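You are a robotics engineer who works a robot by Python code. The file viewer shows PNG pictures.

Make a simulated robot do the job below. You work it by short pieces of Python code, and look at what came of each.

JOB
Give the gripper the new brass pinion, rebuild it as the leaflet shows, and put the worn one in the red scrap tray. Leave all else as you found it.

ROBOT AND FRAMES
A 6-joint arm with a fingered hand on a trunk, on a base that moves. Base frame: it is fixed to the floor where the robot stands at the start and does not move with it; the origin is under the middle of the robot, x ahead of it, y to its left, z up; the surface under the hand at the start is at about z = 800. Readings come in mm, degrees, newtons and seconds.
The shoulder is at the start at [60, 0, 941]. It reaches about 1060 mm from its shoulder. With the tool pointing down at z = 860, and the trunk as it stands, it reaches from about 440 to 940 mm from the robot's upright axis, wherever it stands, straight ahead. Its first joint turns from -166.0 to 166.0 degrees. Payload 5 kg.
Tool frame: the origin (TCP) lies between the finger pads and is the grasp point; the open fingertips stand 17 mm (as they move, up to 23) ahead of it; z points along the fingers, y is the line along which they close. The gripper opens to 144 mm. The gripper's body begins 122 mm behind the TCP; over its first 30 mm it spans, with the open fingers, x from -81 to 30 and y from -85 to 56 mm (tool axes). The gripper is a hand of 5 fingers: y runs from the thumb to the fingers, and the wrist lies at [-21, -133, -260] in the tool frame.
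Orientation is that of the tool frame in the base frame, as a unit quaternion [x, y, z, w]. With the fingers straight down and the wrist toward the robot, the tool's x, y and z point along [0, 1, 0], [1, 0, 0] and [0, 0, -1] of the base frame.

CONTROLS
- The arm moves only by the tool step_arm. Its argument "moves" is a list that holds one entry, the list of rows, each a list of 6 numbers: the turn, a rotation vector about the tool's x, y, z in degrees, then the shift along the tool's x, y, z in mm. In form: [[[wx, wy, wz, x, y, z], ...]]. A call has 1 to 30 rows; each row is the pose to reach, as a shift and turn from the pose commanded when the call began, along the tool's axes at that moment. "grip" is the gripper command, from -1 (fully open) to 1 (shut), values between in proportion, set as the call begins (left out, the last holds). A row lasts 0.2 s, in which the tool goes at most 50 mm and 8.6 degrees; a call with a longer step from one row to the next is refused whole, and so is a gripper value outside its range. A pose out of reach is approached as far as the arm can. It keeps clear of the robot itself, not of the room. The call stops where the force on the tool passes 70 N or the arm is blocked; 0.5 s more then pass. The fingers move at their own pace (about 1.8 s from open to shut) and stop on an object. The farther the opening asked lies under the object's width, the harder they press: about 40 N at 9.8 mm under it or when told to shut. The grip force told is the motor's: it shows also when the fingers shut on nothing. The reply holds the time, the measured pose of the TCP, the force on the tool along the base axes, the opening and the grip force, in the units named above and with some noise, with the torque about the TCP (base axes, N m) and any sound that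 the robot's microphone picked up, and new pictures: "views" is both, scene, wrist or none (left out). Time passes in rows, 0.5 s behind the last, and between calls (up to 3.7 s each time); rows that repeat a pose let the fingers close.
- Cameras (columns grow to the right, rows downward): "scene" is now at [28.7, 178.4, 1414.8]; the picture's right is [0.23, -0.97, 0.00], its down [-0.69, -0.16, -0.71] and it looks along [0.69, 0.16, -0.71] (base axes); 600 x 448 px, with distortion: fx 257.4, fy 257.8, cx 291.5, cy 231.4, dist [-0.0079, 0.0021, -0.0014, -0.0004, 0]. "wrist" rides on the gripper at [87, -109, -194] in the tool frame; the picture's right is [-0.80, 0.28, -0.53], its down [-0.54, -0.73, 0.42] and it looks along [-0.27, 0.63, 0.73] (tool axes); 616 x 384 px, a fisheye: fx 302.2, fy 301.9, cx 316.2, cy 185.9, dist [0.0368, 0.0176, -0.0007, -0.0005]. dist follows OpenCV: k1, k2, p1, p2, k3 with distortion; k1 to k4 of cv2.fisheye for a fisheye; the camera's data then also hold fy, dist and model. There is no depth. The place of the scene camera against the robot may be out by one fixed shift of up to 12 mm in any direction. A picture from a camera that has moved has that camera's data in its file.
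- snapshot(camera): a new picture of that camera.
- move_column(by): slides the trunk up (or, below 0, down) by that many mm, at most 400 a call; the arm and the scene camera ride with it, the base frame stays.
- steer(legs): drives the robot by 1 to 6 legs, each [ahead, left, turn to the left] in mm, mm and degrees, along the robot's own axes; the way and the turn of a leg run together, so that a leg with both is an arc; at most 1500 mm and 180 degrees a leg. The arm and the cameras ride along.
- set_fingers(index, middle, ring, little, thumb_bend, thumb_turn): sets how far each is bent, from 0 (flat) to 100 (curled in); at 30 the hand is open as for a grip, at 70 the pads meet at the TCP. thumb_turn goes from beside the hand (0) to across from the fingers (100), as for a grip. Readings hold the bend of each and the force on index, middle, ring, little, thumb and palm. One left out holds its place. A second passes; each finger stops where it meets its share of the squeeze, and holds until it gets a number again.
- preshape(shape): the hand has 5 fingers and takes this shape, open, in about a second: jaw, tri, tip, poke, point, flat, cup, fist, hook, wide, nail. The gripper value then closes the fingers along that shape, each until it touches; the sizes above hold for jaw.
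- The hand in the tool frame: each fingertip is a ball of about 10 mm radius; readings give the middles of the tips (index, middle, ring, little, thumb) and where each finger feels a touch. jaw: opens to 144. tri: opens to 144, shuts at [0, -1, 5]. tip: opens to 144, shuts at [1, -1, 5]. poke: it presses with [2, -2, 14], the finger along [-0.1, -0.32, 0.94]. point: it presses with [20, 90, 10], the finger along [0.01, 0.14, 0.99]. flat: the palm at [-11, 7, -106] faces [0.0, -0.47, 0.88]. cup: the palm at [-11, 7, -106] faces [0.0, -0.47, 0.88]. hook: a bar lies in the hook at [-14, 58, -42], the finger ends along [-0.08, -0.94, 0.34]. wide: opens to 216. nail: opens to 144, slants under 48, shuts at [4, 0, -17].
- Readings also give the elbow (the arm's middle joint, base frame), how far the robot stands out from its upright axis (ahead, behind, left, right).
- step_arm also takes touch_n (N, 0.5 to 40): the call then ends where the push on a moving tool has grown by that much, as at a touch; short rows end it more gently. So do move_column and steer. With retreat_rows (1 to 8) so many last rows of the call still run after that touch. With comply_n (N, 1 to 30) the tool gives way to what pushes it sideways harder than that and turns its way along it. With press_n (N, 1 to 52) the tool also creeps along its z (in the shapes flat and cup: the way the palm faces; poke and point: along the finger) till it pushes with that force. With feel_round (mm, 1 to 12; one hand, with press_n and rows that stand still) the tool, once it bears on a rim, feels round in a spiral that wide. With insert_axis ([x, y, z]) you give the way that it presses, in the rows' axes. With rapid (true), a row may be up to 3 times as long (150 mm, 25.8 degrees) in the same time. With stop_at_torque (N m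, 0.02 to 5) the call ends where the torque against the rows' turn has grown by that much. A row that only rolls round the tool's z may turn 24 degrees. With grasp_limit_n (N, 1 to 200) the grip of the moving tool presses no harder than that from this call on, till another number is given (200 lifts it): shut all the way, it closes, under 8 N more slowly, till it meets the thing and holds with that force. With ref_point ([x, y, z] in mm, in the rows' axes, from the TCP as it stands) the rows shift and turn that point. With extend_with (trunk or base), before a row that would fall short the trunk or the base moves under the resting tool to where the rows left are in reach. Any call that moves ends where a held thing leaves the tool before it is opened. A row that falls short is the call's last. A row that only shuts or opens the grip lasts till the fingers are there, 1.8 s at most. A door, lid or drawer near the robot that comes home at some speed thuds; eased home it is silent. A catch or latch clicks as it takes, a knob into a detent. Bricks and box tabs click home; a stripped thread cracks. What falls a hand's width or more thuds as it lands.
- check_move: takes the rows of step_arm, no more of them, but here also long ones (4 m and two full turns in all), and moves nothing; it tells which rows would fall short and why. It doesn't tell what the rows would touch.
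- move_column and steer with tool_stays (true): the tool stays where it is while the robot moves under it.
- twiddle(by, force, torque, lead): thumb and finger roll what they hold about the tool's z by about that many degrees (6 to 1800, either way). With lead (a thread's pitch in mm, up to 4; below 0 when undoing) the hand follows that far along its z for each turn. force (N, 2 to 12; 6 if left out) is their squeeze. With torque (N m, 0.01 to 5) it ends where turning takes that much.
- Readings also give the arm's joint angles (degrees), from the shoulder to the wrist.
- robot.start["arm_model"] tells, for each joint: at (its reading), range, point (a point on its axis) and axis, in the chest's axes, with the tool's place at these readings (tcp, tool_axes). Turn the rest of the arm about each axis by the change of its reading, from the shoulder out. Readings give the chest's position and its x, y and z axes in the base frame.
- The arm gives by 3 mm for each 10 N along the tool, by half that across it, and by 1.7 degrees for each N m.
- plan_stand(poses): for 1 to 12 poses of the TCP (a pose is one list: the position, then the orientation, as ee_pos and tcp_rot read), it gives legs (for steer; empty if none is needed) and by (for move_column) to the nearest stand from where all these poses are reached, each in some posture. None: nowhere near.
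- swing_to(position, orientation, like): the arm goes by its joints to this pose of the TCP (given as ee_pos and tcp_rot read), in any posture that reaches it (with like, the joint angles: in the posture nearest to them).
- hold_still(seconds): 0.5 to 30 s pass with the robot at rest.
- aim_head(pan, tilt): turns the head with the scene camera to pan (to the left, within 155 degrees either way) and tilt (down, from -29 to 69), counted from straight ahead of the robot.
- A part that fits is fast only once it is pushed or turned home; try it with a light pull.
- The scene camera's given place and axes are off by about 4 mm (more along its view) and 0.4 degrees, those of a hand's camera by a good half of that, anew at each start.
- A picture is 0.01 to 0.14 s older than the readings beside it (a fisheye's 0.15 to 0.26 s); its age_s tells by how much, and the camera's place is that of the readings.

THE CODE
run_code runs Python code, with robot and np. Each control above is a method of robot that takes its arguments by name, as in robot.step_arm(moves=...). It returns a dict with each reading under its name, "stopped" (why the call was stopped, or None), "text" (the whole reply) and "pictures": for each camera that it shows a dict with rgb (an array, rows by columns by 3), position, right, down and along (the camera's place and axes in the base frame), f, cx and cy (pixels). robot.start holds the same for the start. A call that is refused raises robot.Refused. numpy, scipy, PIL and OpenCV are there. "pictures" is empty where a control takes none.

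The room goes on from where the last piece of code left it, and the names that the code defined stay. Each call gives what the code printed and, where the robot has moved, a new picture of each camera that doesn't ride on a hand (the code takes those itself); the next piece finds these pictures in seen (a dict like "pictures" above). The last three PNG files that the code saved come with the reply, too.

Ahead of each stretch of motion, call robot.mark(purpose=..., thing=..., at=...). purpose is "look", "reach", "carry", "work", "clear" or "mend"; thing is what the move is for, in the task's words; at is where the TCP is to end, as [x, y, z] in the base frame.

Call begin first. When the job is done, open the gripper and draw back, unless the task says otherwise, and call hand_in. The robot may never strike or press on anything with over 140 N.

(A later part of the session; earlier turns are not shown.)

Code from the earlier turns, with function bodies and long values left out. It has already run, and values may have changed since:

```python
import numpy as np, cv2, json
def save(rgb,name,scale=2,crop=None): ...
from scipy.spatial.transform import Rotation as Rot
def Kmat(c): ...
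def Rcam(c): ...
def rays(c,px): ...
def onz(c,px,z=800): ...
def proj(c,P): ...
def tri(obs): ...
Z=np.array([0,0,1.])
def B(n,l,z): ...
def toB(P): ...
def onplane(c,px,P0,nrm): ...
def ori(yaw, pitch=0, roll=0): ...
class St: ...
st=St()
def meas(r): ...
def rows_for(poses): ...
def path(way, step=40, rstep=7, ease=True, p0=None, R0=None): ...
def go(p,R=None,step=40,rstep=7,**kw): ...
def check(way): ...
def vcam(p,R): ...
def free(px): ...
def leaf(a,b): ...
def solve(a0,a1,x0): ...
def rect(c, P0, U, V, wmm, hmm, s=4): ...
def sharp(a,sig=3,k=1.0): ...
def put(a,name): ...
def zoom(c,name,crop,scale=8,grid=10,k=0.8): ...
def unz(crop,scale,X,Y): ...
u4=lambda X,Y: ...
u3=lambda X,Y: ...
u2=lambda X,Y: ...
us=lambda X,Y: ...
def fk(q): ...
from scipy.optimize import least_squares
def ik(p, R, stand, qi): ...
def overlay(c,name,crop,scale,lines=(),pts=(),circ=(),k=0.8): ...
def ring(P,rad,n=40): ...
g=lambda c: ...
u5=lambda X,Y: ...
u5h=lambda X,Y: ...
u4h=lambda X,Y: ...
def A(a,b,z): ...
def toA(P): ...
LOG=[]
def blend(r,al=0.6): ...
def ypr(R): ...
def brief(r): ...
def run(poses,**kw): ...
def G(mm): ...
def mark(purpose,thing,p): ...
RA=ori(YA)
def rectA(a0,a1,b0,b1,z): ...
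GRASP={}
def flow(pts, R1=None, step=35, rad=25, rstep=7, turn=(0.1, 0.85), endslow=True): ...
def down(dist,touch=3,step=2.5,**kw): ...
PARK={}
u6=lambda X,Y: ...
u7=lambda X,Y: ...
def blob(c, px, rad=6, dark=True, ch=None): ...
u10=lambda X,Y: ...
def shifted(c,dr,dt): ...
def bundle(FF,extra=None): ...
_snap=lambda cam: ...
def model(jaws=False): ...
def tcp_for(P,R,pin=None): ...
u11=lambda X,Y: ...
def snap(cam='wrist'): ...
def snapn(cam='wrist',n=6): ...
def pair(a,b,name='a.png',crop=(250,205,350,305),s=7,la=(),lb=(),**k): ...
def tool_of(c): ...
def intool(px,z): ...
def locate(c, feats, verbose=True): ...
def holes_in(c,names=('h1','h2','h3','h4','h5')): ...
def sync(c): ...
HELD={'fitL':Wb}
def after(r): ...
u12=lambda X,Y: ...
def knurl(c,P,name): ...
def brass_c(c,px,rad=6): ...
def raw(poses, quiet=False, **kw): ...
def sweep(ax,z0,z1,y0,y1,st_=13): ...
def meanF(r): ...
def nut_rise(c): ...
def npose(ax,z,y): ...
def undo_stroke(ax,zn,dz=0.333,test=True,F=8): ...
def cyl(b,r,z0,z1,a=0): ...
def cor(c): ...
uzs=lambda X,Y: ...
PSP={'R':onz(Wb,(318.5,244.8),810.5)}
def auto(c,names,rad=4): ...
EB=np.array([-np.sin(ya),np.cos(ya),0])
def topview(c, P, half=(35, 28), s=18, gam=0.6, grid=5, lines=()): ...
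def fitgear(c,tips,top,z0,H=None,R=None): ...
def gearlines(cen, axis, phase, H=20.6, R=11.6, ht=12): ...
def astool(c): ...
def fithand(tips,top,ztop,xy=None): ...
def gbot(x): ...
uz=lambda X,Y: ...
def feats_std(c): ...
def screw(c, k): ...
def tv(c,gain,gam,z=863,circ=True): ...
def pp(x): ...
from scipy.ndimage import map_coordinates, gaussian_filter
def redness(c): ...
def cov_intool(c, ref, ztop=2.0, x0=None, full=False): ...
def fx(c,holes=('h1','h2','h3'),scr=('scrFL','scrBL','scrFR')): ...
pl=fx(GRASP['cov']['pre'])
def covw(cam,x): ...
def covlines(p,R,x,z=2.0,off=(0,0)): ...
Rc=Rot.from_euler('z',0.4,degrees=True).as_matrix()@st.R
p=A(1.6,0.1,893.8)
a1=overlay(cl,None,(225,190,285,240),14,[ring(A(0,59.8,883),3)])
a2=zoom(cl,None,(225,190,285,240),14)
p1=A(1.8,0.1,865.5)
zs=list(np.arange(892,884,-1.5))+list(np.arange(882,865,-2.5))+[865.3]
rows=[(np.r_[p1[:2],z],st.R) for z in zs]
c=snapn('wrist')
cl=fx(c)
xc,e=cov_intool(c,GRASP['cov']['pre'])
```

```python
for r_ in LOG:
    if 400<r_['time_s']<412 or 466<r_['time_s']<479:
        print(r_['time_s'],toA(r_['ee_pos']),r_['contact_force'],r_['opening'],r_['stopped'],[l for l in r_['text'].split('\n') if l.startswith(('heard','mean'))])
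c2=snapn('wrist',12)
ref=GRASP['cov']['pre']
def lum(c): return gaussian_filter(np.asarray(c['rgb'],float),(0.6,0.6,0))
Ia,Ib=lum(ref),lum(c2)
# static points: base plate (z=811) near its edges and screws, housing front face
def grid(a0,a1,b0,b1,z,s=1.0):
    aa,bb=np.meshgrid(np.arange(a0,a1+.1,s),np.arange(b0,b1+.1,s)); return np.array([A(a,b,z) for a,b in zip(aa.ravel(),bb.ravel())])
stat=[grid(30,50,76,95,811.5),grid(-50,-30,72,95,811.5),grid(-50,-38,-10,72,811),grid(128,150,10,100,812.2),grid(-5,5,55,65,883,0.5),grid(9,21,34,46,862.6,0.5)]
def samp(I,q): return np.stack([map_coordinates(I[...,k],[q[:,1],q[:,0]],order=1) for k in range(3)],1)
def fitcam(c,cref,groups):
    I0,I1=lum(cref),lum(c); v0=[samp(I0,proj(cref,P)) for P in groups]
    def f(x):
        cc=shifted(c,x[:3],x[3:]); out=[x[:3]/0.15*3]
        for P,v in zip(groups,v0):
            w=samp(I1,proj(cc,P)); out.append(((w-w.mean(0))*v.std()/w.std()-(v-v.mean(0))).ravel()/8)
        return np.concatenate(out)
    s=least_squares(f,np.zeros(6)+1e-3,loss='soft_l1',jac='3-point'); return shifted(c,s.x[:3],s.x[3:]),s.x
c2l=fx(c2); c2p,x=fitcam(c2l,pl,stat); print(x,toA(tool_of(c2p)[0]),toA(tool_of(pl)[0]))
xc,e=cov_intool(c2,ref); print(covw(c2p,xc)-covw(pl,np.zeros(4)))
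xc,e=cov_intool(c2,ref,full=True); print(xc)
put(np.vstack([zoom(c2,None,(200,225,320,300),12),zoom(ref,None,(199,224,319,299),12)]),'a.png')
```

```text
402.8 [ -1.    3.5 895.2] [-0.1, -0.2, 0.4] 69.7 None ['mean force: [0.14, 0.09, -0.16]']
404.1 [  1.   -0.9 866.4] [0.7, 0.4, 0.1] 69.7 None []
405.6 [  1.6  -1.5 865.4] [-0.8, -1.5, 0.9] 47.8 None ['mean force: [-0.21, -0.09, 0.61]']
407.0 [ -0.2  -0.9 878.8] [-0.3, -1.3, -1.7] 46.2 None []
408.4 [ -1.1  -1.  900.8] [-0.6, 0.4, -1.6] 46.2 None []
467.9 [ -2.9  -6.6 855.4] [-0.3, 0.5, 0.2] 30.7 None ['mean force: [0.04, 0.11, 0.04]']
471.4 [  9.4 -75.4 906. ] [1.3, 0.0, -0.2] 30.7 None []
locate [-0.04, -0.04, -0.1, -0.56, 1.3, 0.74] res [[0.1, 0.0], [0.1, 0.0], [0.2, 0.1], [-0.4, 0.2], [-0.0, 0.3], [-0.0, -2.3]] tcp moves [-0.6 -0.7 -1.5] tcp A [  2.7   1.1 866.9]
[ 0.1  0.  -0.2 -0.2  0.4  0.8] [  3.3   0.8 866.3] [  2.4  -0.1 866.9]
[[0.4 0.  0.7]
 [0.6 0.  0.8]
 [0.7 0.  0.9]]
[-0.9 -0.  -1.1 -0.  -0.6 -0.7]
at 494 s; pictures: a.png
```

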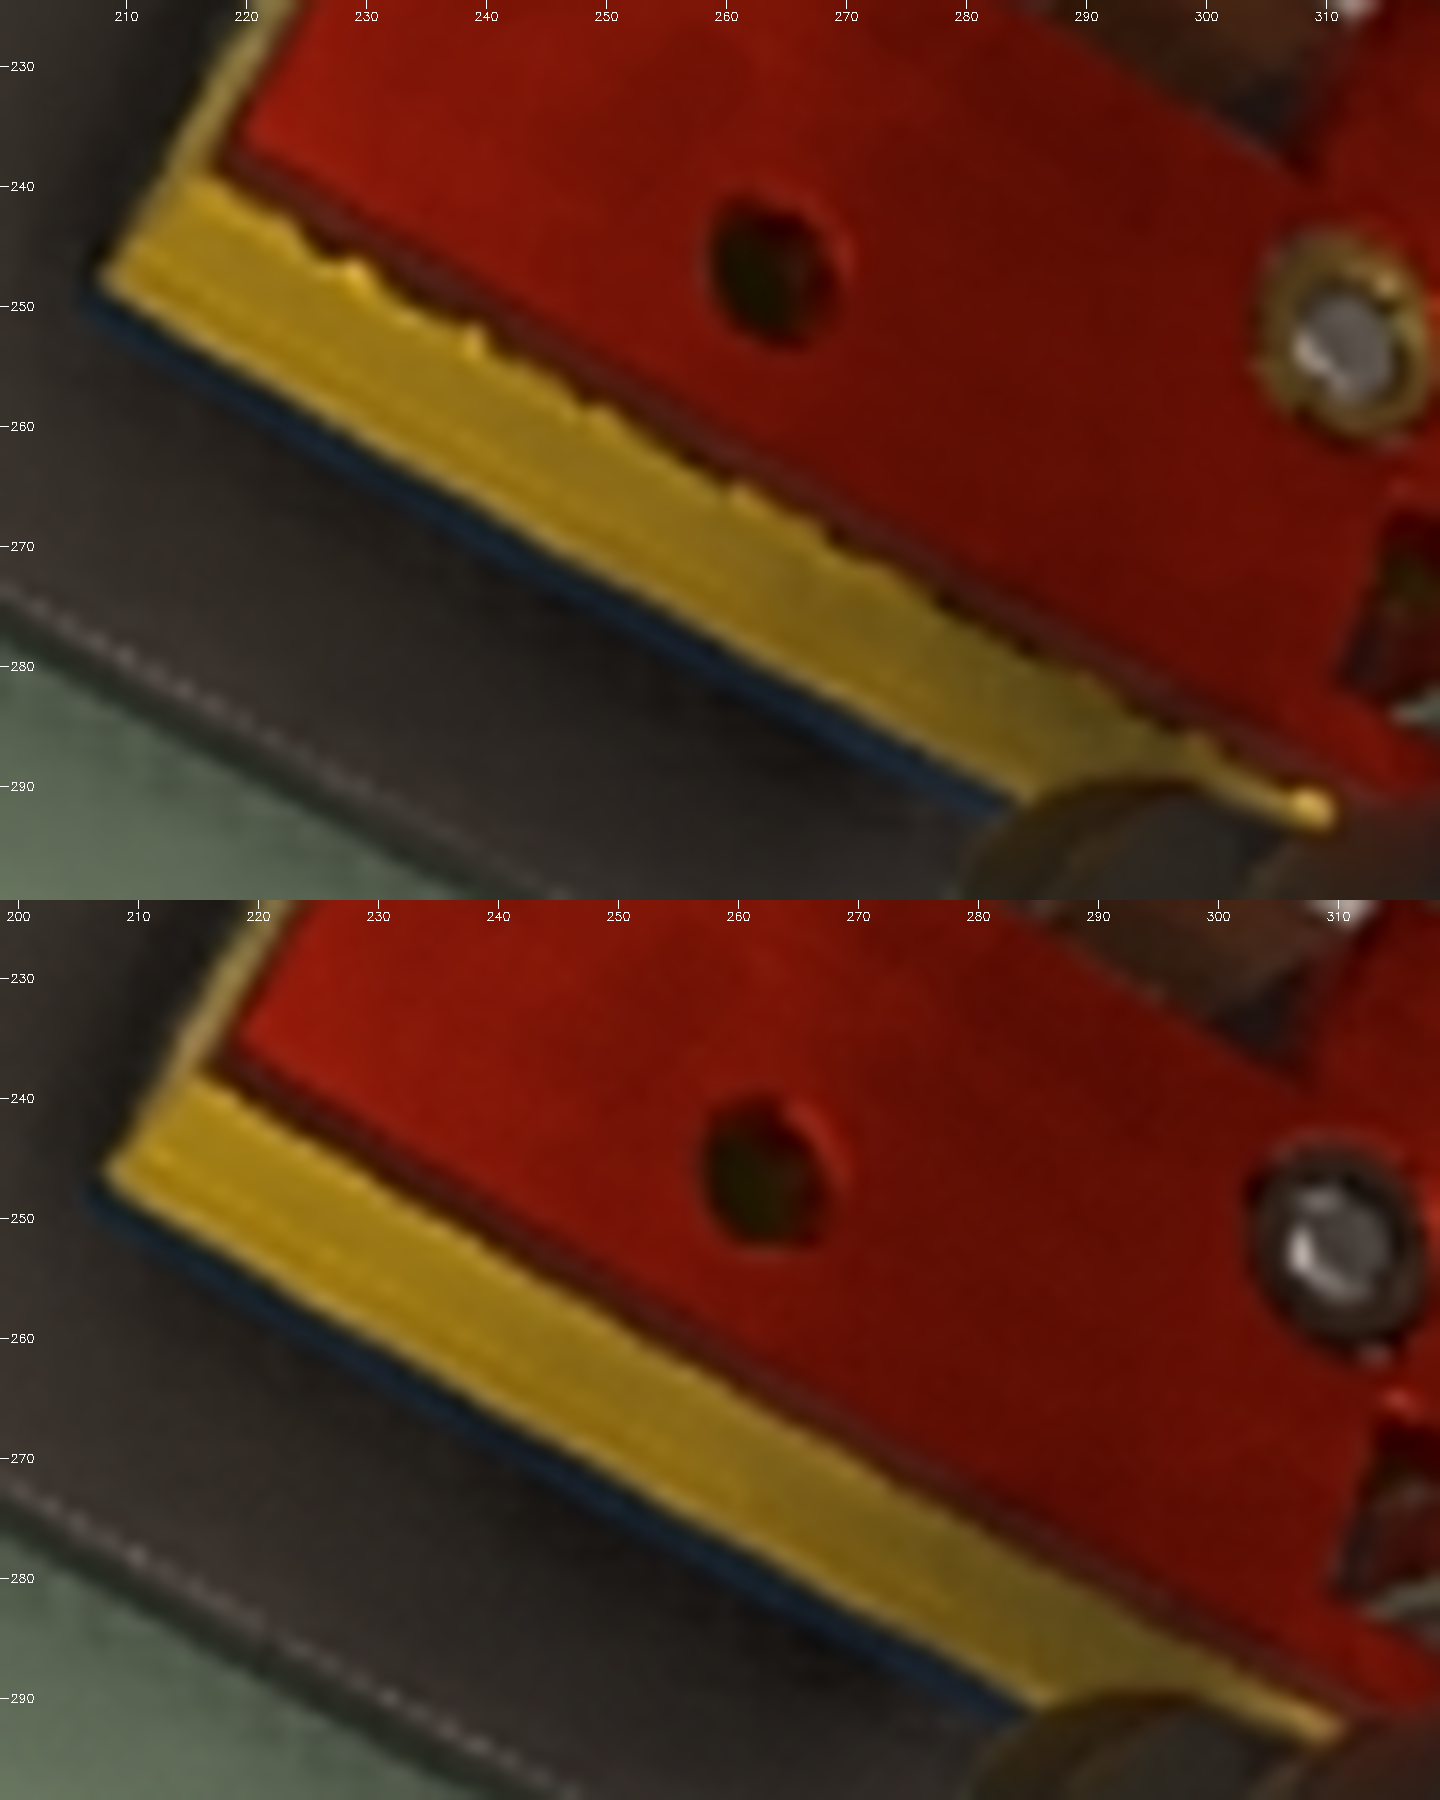

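```python
cr=(220,150,420,340)
ims=[GRASP['spR']['pre'],GRASP['spR']['img'],HELD['spR'],PARK['spR']['img'],PARK['spR']['free'],GRASP['spL']['pre'],GRASP['spL']['img'],HELD['spL'],PARK['spL']['img'],PARK['spL']['free']]
zs=[zoom(x,None,cr,2,20) for x in ims]
put(np.vstack([np.hstack(zs[:5]),np.hstack(zs[5:])]),'a.png')
put(np.vstack([zoom(PARK['spR']['free'],None,(0,0,616,384),2,20),zoom(PARK['spL']['free'],None,(0,0,616,384),2,20)]),'b.png')
print({k:toA(v) for k,v in PSP.items()})
for r_ in LOG:
    if 345<r_['time_s']<402:
        print(r_['time_s'],r_['shape'],toA(r_['ee_pos']),r_['contact_force'],r_['opening'],r_['grip_force'],r_['fingertips'][0],r_['fingertips'][4],(r_['stopped'] or '')[:20],[l for l in r_['text'].split('\n') if l.startswith(('heard','mean'))])
```

```text
{'R': array([ -74.8, -181.6,  810.5]), 'L': array([ -74.7, -346.8,  810.5])}
347.8 tip [ -15.7 -310.4  822.1] [0.2, -0.4, 0.1] 22.6 8.6 [1.0, 19.7, 5.5] [-0.5, -24.3, 3.5]  []
349.2 tip [ -14.5 -309.9  817.7] [0.0, -0.5, 0.1] 22.3 8.3 [1.1, 19.6, 6.0] [-0.5, -24.3, 3.5] stopped in row 4: th []
350.7 tip [ -15.2 -310.   817.6] [-0.6, 0.5, 0.5] 34.3 0.0 [0.5, 28.3, 5.4] [-0.2, -29.4, 3.9]  []
354.2 tip [  1.6 -61.  900.4] [-0.1, -0.5, 0.7] 31.3 0.0 [0.9, 25.0, 5.9] [-0.9, -27.1, 3.9]  []
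356.1 tip [  1.7 -59.8 880.7] [-0.4, 0.0, 0.2] 31.3 0.1 [0.9, 25.0, 5.9] [-0.3, -26.3, 4.0] stopped in row 7: th []
357.0 tip [  1.8 -61.7 881.9] [-0.5, -0.1, 2.2] 20.4 0.0 [0.8, 22.1, 4.9] [-0.9, -19.7, 5.3]  ['mean force: [0.07, -0.06, 1.02]']
359.8 tip [  3.  -60.9 894.9] [0.2, 0.7, 0.5] 30.3 0.0 [-0.6, 26.3, 6.2] [0.6, -26.8, 3.6]  []
362.6 nail [  2.9 -61.  895. ] [-0.1, 0.4, 0.8] 43.4 0.1 [2.8, 28.1, -16.5] [2.3, -31.9, -18.5]  ['mean force: [-0.04, 0.1, -0.03]']
364.6 nail [  0.5 -63.4 869.3] [0.4, -0.5, -0.7] 32.7 0.0 [3.2, 28.1, -15.7] [3.1, -28.8, -18.6]  []
366.5 nail [  1.3 -64.4 858.8] [0.3, 0.0, 1.4] 35.4 0.0 [3.2, 28.1, -15.7] [3.1, -28.8, -18.6] stopped in row 7: th []
369.9 nail [  1.7 -64.4 857.7] [1.0, 0.3, 3.0] 8.7 4.2 [4.7, 12.3, -16.8] [3.0, -17.4, -17.4]  ['mean force: [0.86, 0.04, 2.42]']
371.8 nail [  1.6 -63.9 885.1] [1.3, -0.2, 0.1] 6.8 3.1 [5.8, 11.1, -15.9] [3.0, -17.4, -17.4]  []
374.1 nail [ -69.6 -183.1  804.4] [-0.4, 1.0, -0.1] 5.3 3.4 [5.5, 12.5, -14.7] [3.4, -17.3, -17.0]  []
375.9 nail [ -72.2 -183.8  795.8] [0.0, -0.1, 0.0] 5.3 3.3 [5.5, 12.5, -14.7] [3.4, -17.3, -17.0] stopped in row 7: th []
377.1 nail [ -72.3 -186.7  796.5] [-0.5, 0.3, 0.6] 31.0 0.2 [3.5, 28.4, -16.0] [3.2, -29.2, -16.8]  []
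379.9 nail [  2.8  58.5 881.4] [-0.2, 0.2, -0.1] 35.2 0.1 [3.5, 28.4, -16.0] [3.2, -29.2, -16.8]  []
381.8 nail [  1.8  58.4 857.9] [0.0, -0.3, 0.7] 35.7 0.2 [3.5, 28.4, -16.0] [3.2, -29.2, -16.8] stopped in row 7: th []
385.5 nail [  1.5  58.1 857.4] [1.1, -1.5, 2.1] 9.6 4.9 [4.4, 12.3, -15.6] [2.7, -18.9, -17.9]  ['mean force: [1.6, -0.29, 3.1]']
387.4 nail [  2.5  57.9 885.8] [0.7, -0.4, 0.9] 7.0 4.7 [5.2, 12.8, -16.7] [2.9, -17.4, -18.4]  []
391.7 nail [ -72.6 -347.2  808.3] [0.4, -0.6, -0.2] 7.0 4.9 [5.2, 12.8, -16.7] [2.9, -17.4, -18.4]  []
393.8 nail [ -70.3 -348.1  798.3] [0.0, 0.7, 0.8] 7.0 5.0 [5.2, 12.8, -16.7] [2.9, -17.4, -18.4] stopped in row 8: th []
395.8 nail [ -72.3 -348.1  799.5] [0.5, -0.2, 0.1] 35.0 0.0 [3.2, 27.7, -16.3] [3.1, -29.6, -17.5]  ['mean force: [0.25, 0.25, 0.07]']
399.9 nail [  1.8   1.1 913.1] [-0.1, -0.7, -0.8] 35.0 0.0 [3.2, 27.7, -16.3] [3.1, -29.6, -17.5]  []
at 494 s; pictures: a.png, b.png
```

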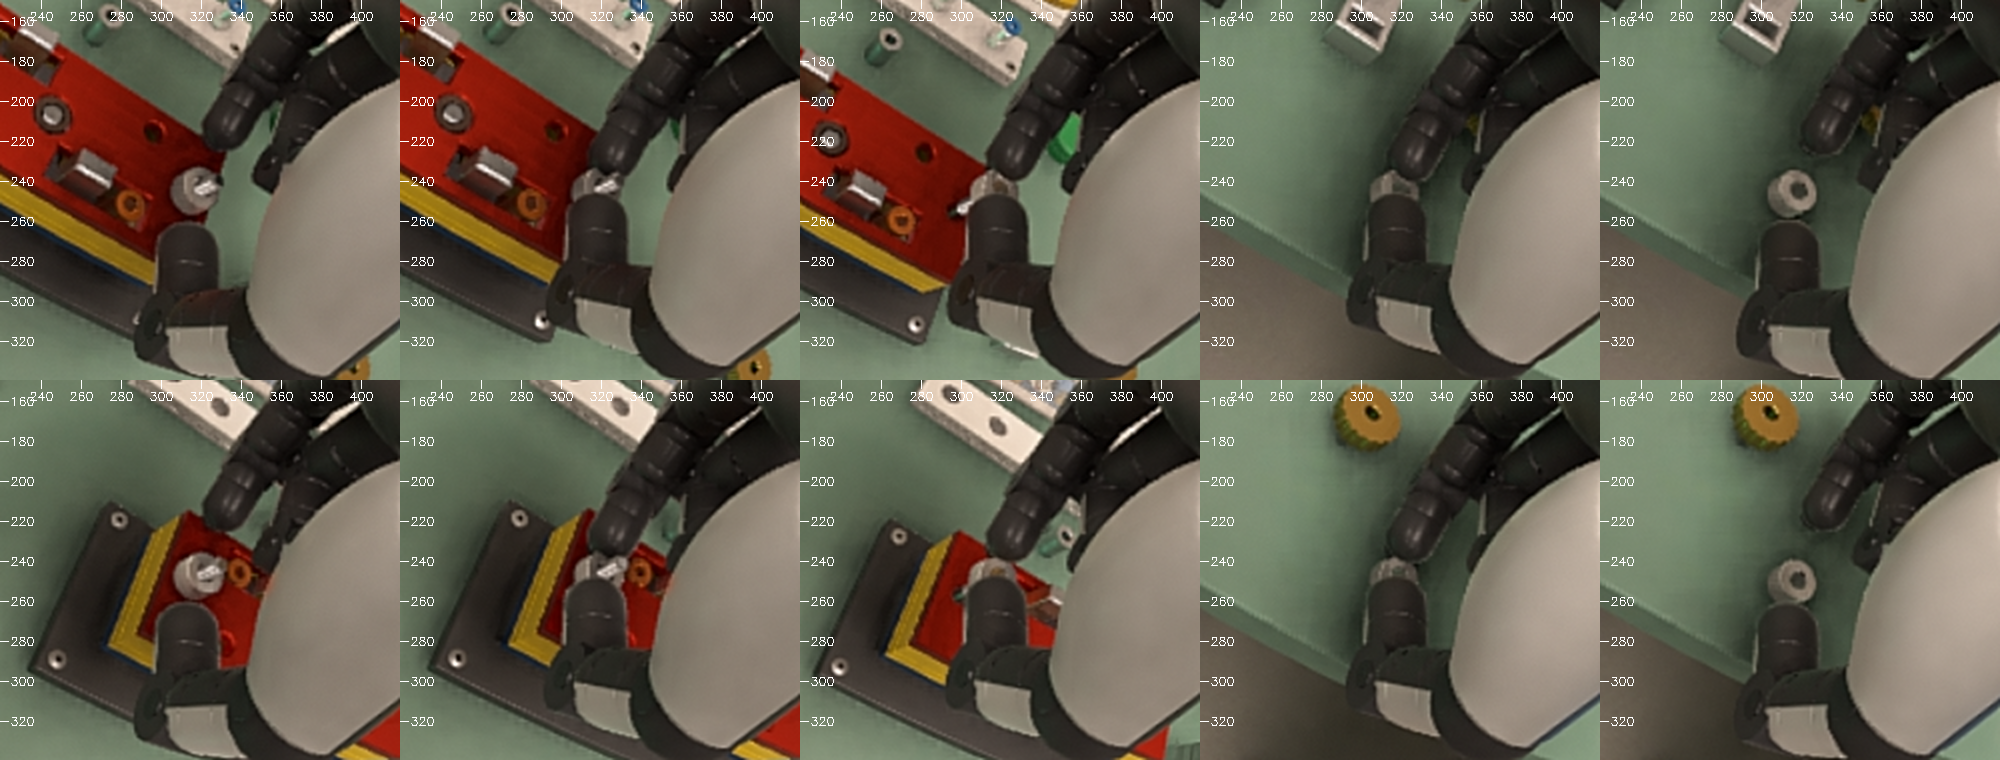

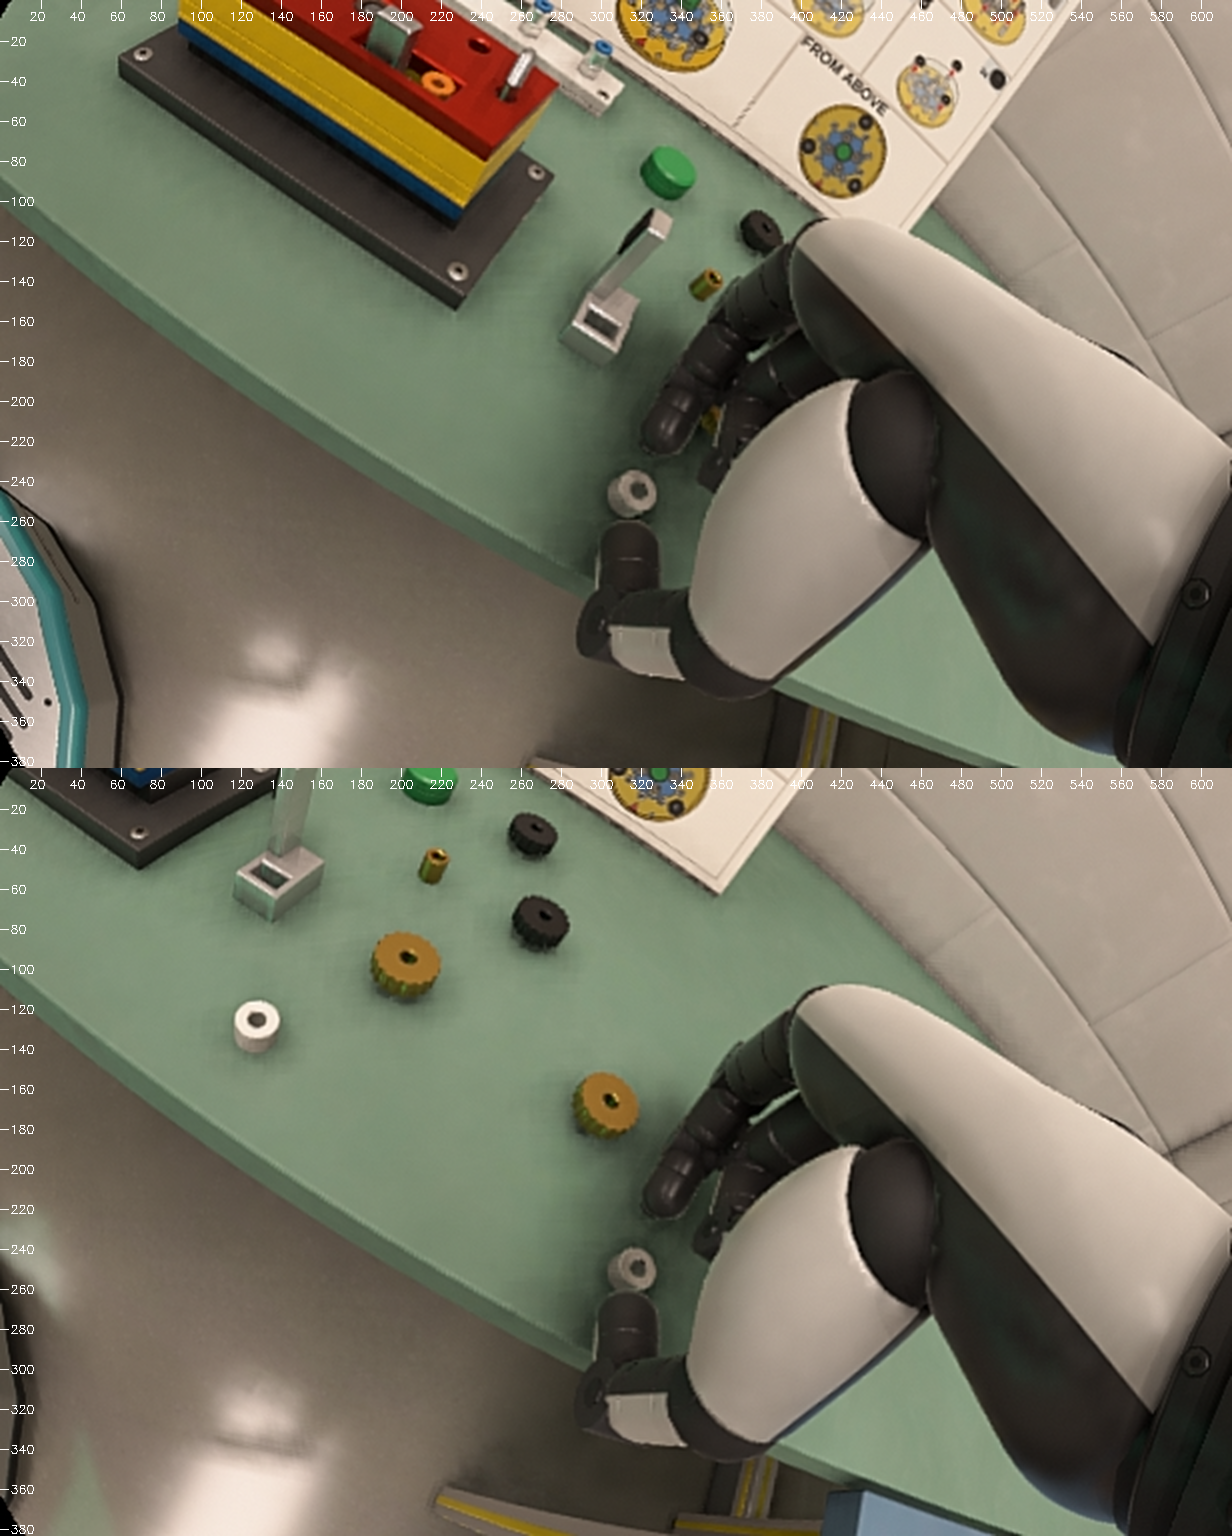

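```python
sync(cl); st.p=st.p+np.array([0,0,0.5])
Ps=A(-73.0,-184.6,796)
mark('reach','white spacer',Ps)
r=run(flow([st.p+Z*45,A(-55,-150,905),A(-73,-184.6,880)],RA,step=35,rad=30))
r=after(robot.preshape(shape='nail'))
r=run(path([(A(-73,-184.6,812),RA)],step=12),grip=G(35),grasp_limit_n=200)
c=snapn('wrist'); 
put(np.hstack([zoom(c,None,(50,0,400,300),3,20),zoom(PARK['spR']['free'],None,(50,0,400,300),3,20)]),'a.png')
```

```text
t 496.3 A [ -74.9 -186.2  877.4] ypr [21.19, 0.16, -0.03] F [-0.2, -1.2, -1.0] T [0.01, -0.01, 0.03] open 69.5 gf 0.0 ff [0.0, 0.1, 0.0, 0.1, 0.0, 0.0] tips [11.5 45.8  5.9] [ -1.  -46.6   3.7] stopped None
t 497.2 A [ -74.8 -185.9  877.8] ypr [21.03, 0.0, 0.0] F [-0.1, 0.3, 0.6] T [0.0, -0.02, -0.03] open 139.1 gf 0.1 ff [0.1, 0.0, 0.0, 0.0, 0.0, 0.1] tips [ 1.3 80.8  3.6] [ -0.7 -81.6   2.8] stopped None
t 499.1 A [ -72.4 -185.8  810.3] ypr [21.03, 0.09, 0.06] F [0.0, 0.2, -0.8] T [-0.04, -0.01, 0.01] open 38.3 gf 0.0 ff [0.0, 0.0, 0.0, 0.0, 0.1, 0.1] tips [  3.1  28.9 -16.3] [  2.  -32.5 -17.7] stopped None
at 499 s; pictures: scene
```

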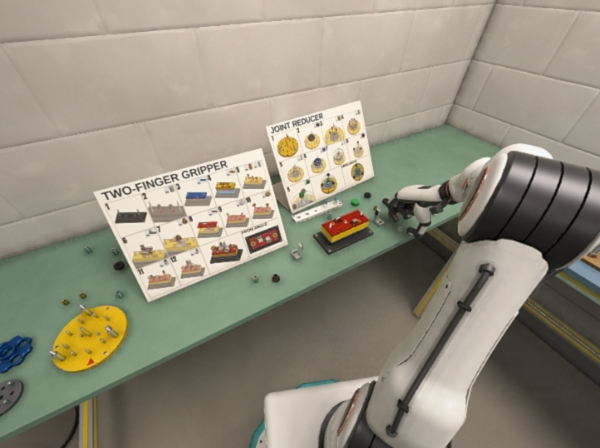

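```python
c=snapn('wrist',10); 
put(np.hstack([zoom(c,None,(50,0,400,300),2,20),zoom(PARK['spR']['free'],None,(50,0,400,300),2,20)]),'b.png')
put(np.vstack([zoom(c,None,(130,10,300,130),7,10),zoom(PARK['spR']['free'],None,(130,0,300,120),7,10)]),'c.png')
```

```text
at 499 s; pictures: b.png, c.png
```

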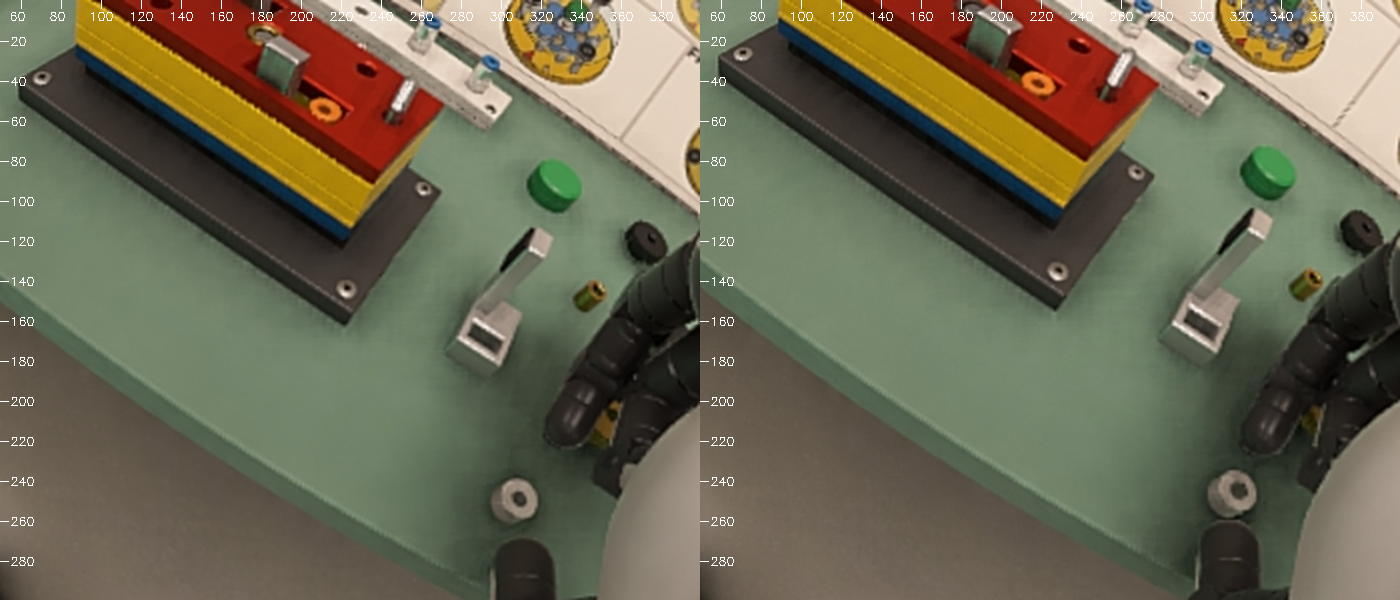

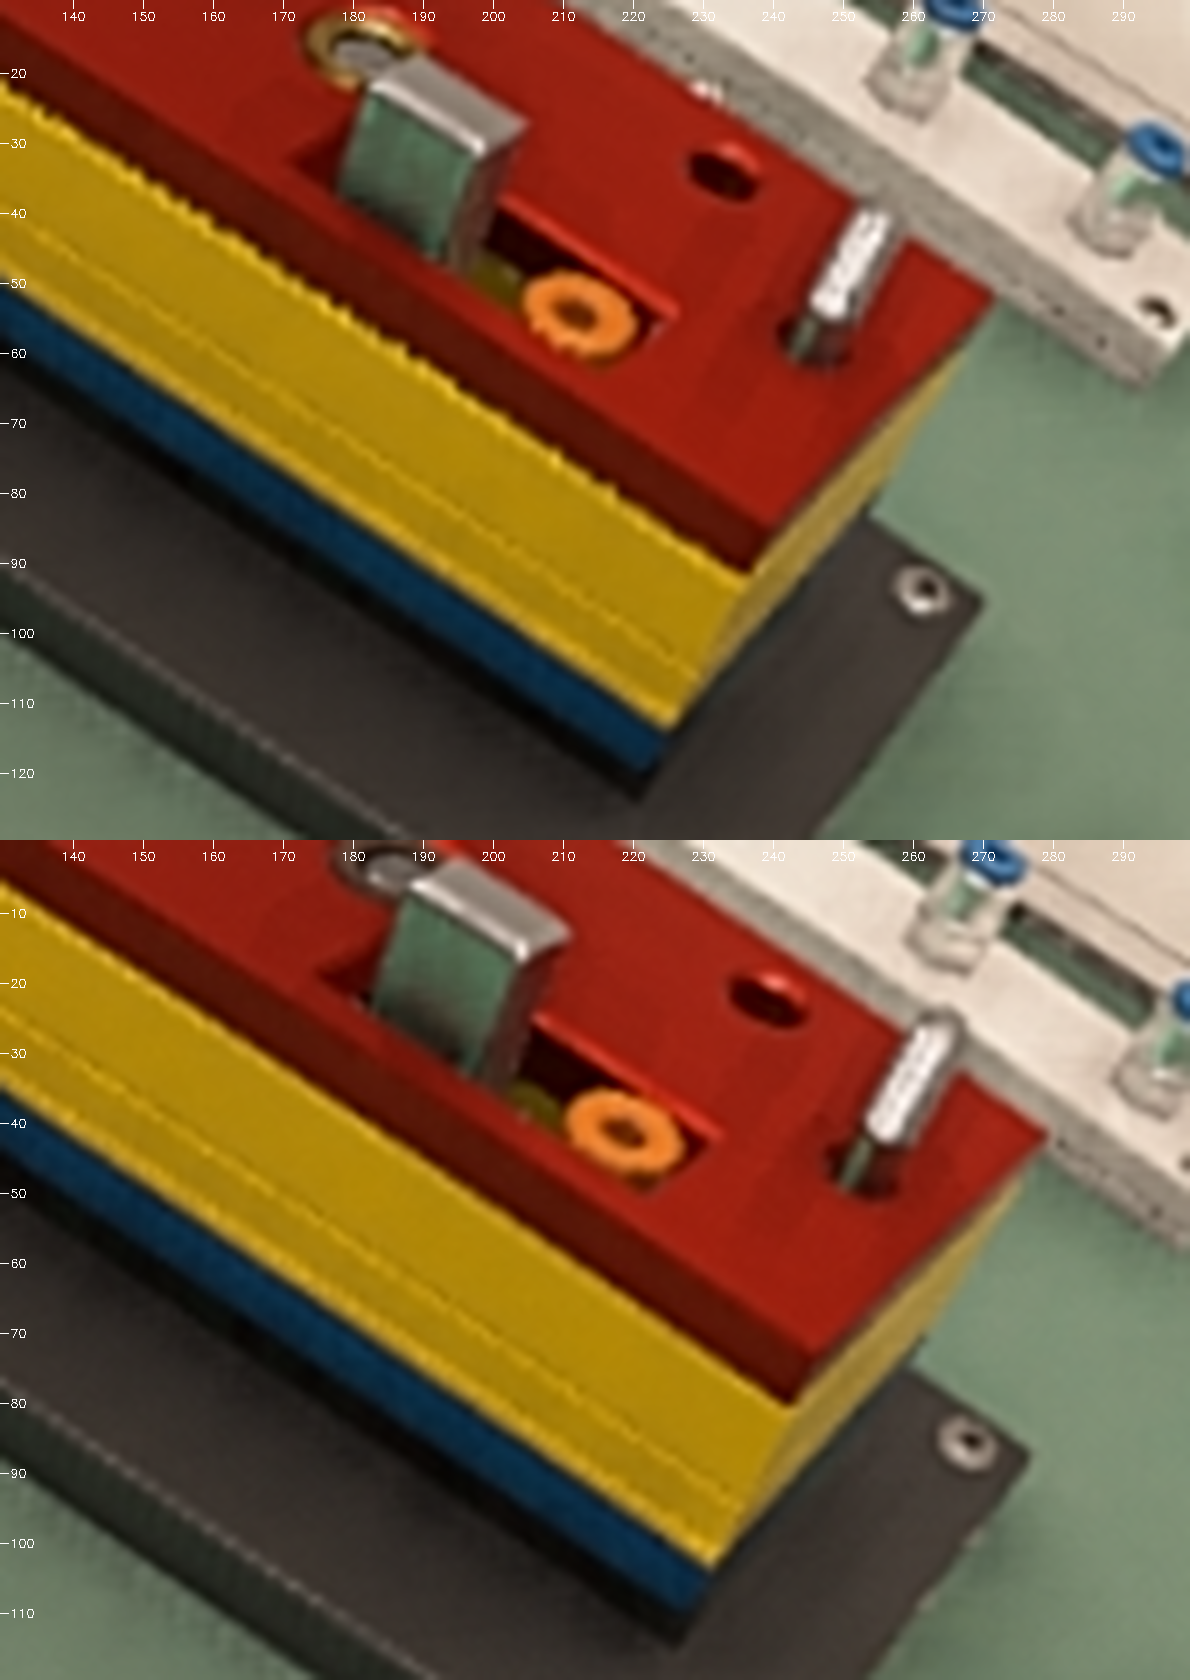

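```python
cl=locate(c,[screw(c,k) for k in ('scrFL','scrFR','scrBR')])
def bore(c,px,rad=5):
    return blob(c,px,rad)[0]
px=bore(cl,(309,249)); print(px); P=onz(cl,px,810.5); print(toA(P), toA(PSP['R']))
p_,R_=tool_of(cl); print('in tool',R_.T@(P-p_))
a1=overlay(cl,None,(280,205,350,285),10,[ring(P,8.5),ring(P,4),ring(P-Z*9,8.5)])
ref=GRASP['spR']['pre']
put(np.hstack([a1,zoom(ref,None,(280,205,350,285),10)]),'a.png')
for k in ('spR','spL'):
    ref=GRASP[k]['pre']; p2,R2=tool_of(ref); print(k,R2.T@(A(0,-59.8 if k=='spR' else 59.8,872.5)-p2))
```

```text
locate [-0.1, -0.11, -0.08, -1.19, -0.36, 3.28] res [[0.1, 0.1], [0.4, -2.0], [-1.4, 3.4]] tcp moves [ 1.3  0.9 -3.2] tcp A [ -69.8 -185.3  807.4]
[309.1 249. ]
[ -74.3 -179.6  810.5] [ -74.8 -181.6  810.5]
in tool [ 5.8 -4.4 -3. ]
spR [  3.9  -1.6 -14.2]
spL [  1.7  -3.8 -13.4]
at 499 s; pictures: a.png
```

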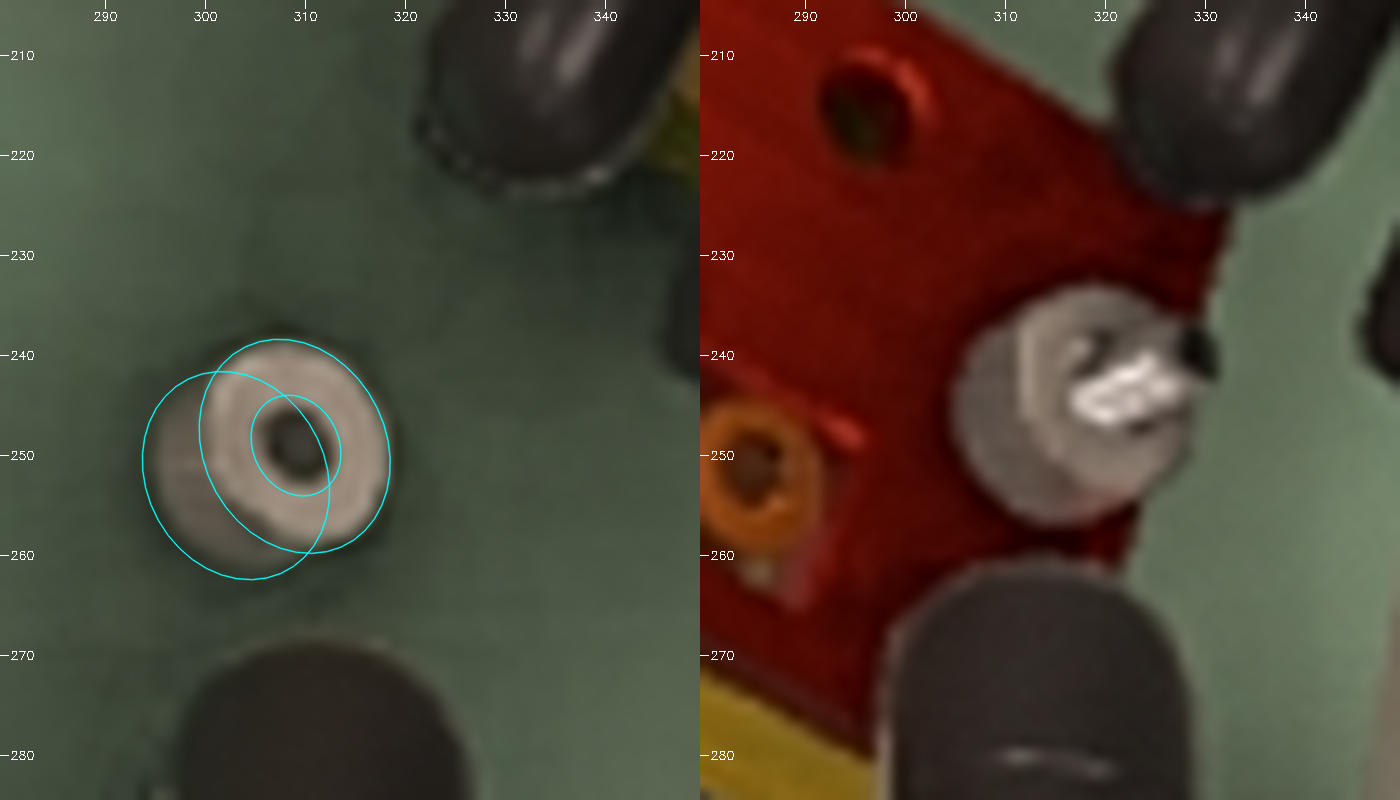

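```python
P=onz(c,px,810.5); p_,R_=tool_of(c); q=R_.T@(P-p_); print(toA(P),toA(p_),q,toA(st.p))
sync(c)
tgt=P-RA@np.array([3.8,-2.0,0]); 
zs=[807,803,800,798,796.5,795,793.5]
r=raw([(np.r_[tgt[:2],z],RA) for z in zs],touch_n=2)
c=snapn('wrist')
pair(c,GRASP['spR']['pre'],'a.png',crop=(280,205,350,285),s=10)
```

```text
[ -74.  -181.3  810.5] [ -71.3 -185.7  810.6] [ 4.4 -2.7  0.1] [ -72.6 -185.3  811. ]
t 500.8 A [ -73.2 -185.7  795.2] ypr [20.68, 0.09, 0.07] F [0.5, 0.1, -0.3] T [-0.01, -0.03, -0.01] open 33.9 gf 0.0 ff [0.0, 0.1, 0.0, 0.1, 0.0, 0.1] tips [  3.5  27.3 -16.2] [  2.6 -28.5 -17.3] stopped None
at 501 s; pictures: scene, a.png
```

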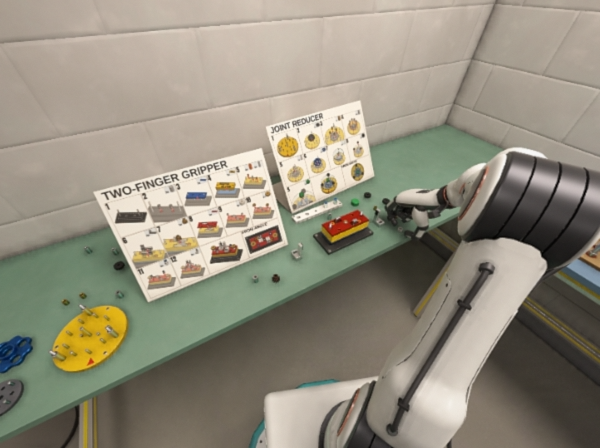

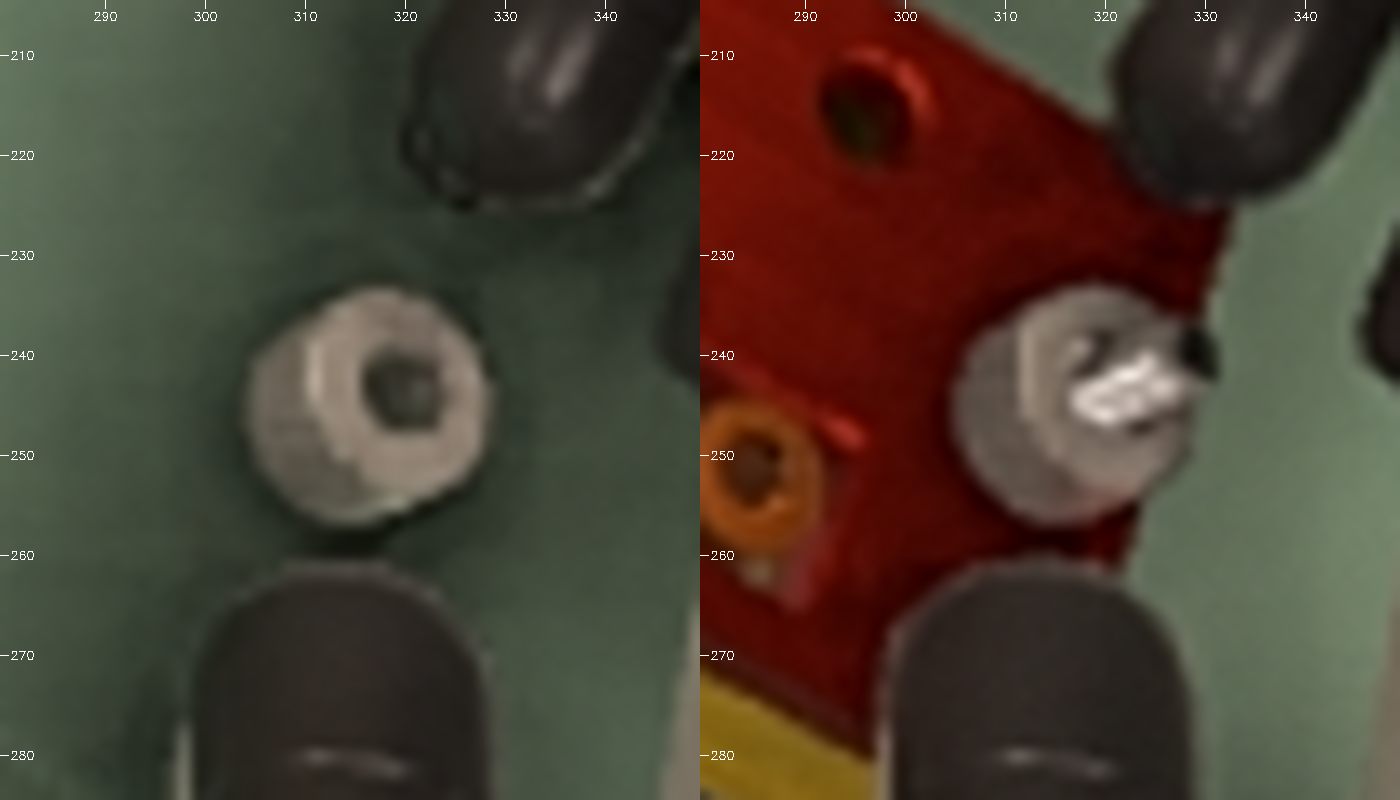

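```python
PICK={'spR':{'pre':c}}
r=run([(st.p,st.R)]*9,grip=1,grasp_limit_n=5,press_n=3)
c=snapn('wrist'); PICK['spR']['img']=c; PICK['spR']['r']=r
put(np.hstack([zoom(x,None,(290,215,345,275),10) for x in (c,GRASP['spR']['img'],HELD['spR'])]),'a.png')
```

```text
t 504.4 A [ -73.8 -184.5  795.5] ypr [20.68, 0.09, 0.07] F [0.3, 0.2, 2.4] T [-0.03, 0.03, -0.03] open 8.6 gf 4.7 ff [5.3, 0.0, 0.0, 0.0, 5.0, 0.0] tips [  4.9  11.5 -15.9] [  3.1 -18.9 -17.7] stopped None
    ['mean force: [-0.21, 0.67, 3.05]', 'touch: [[4.3, 5.0, -13.6], -, -, -, [3.6, -9.8, -15.0]]']
at 504 s; pictures: scene, a.png
```

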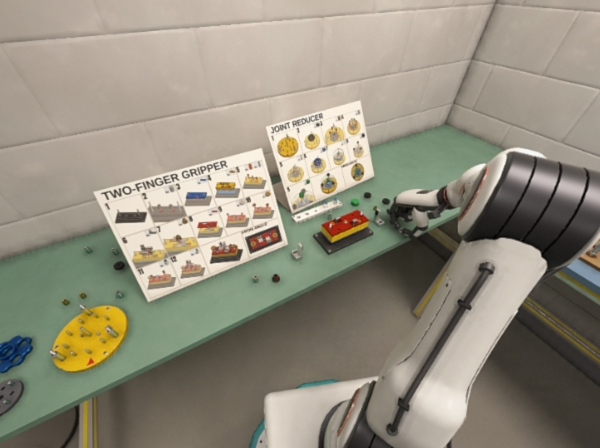

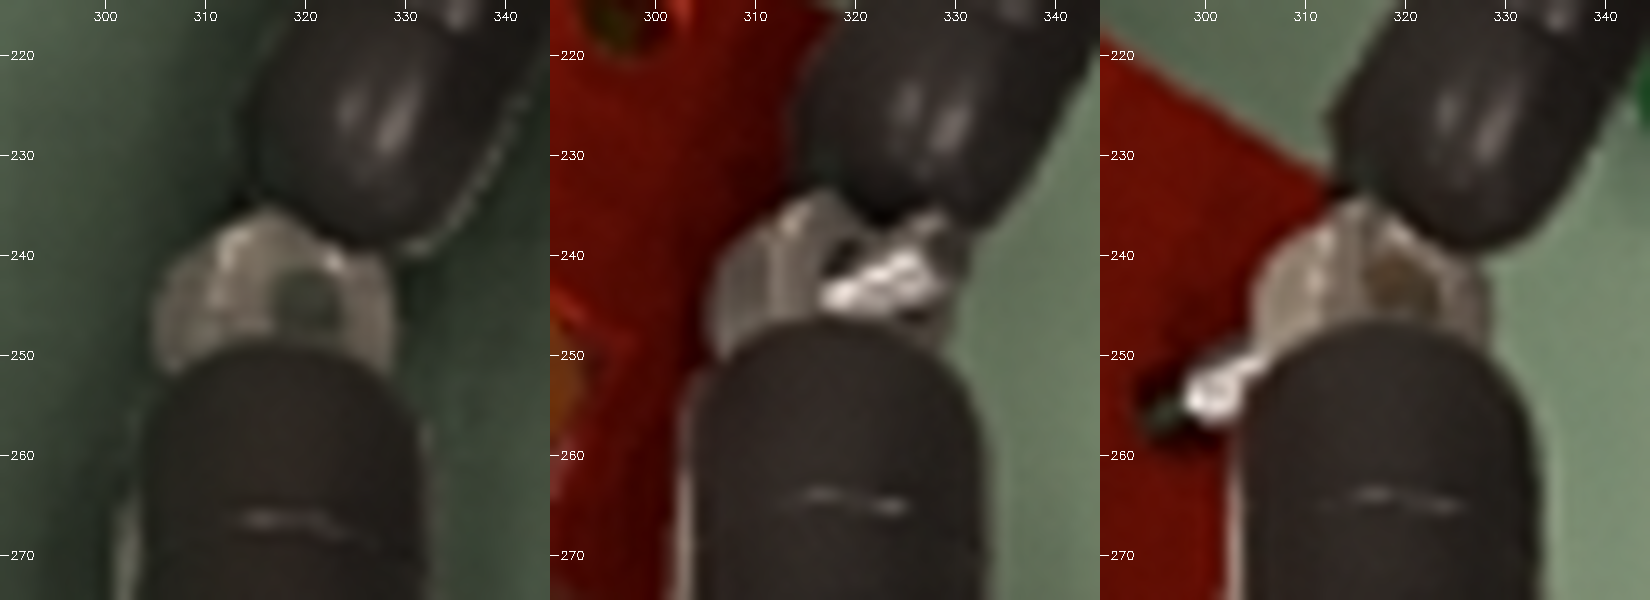

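```python
Pst=A(0,-59.8,883); pin=np.array([3.8,-2.6,0])
tg=Pst-RA@pin
mark('carry','white spacer',np.r_[tg[:2],858.5])
p0=st.p.copy()
rows=[(p0+Z*4,RA),(p0+Z*12,RA)]
st_p=st.p.copy(); st.p=p0+Z*12; rest=flow([p0+Z*95,np.r_[tg[:2],897]-EB*15,np.r_[tg[:2],884]],RA,step=30,rad=35); st.p=st_p
r=run(rows+rest)
c=snapn('wrist',10); cl=locate(c,holes_in(c,('h1','h2','h3'))+[screw(c,k) for k in ('scrFL','scrFR')]+auto(c,['bufL','bufR']))
a1=overlay(cl,None,(285,215,345,275),12,[ring(Pst,3),ring(A(0,-59.8,863.5),4)])
put(np.hstack([a1,zoom(PICK['spR']['img'],None,(285,215,345,275),12)]),'a.png')
```

```text
t 506.4 A [ -57.6 -162.2  887. ] ypr [20.78, 0.07, -0.09] F [0.9, 0.7, 0.4] T [0.01, -0.01, 0.02] open 0.0 gf 2.5 ff [0.1, 0.1, 0.1, 0.0, 0.0, 0.0] tips [  5.7   7.8 -15.6] [  2.6 -11.1 -17.9] stopped stopped in row 8: the held thing left the tool; the commanded pose is now the measured one
    ['heard: thud, thud', 'stopped in row 8: the held thing left the tool; the commanded pose is now the measured one']
locate [0.13, -0.01, -0.0, 0.57, -1.01, 0.16] res [[-0.1, 0.1], [-0.2, -0.0], [0.1, -0.1], [-0.2, 0.1], [-0.0, -0.3], [0.3, -0.1], [0.1, 0.2]] tcp moves [1.2 0.8 0.7] tcp A [ -55.1 -161.8  886.3]
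at 507 s; pictures: scene, a.png
```

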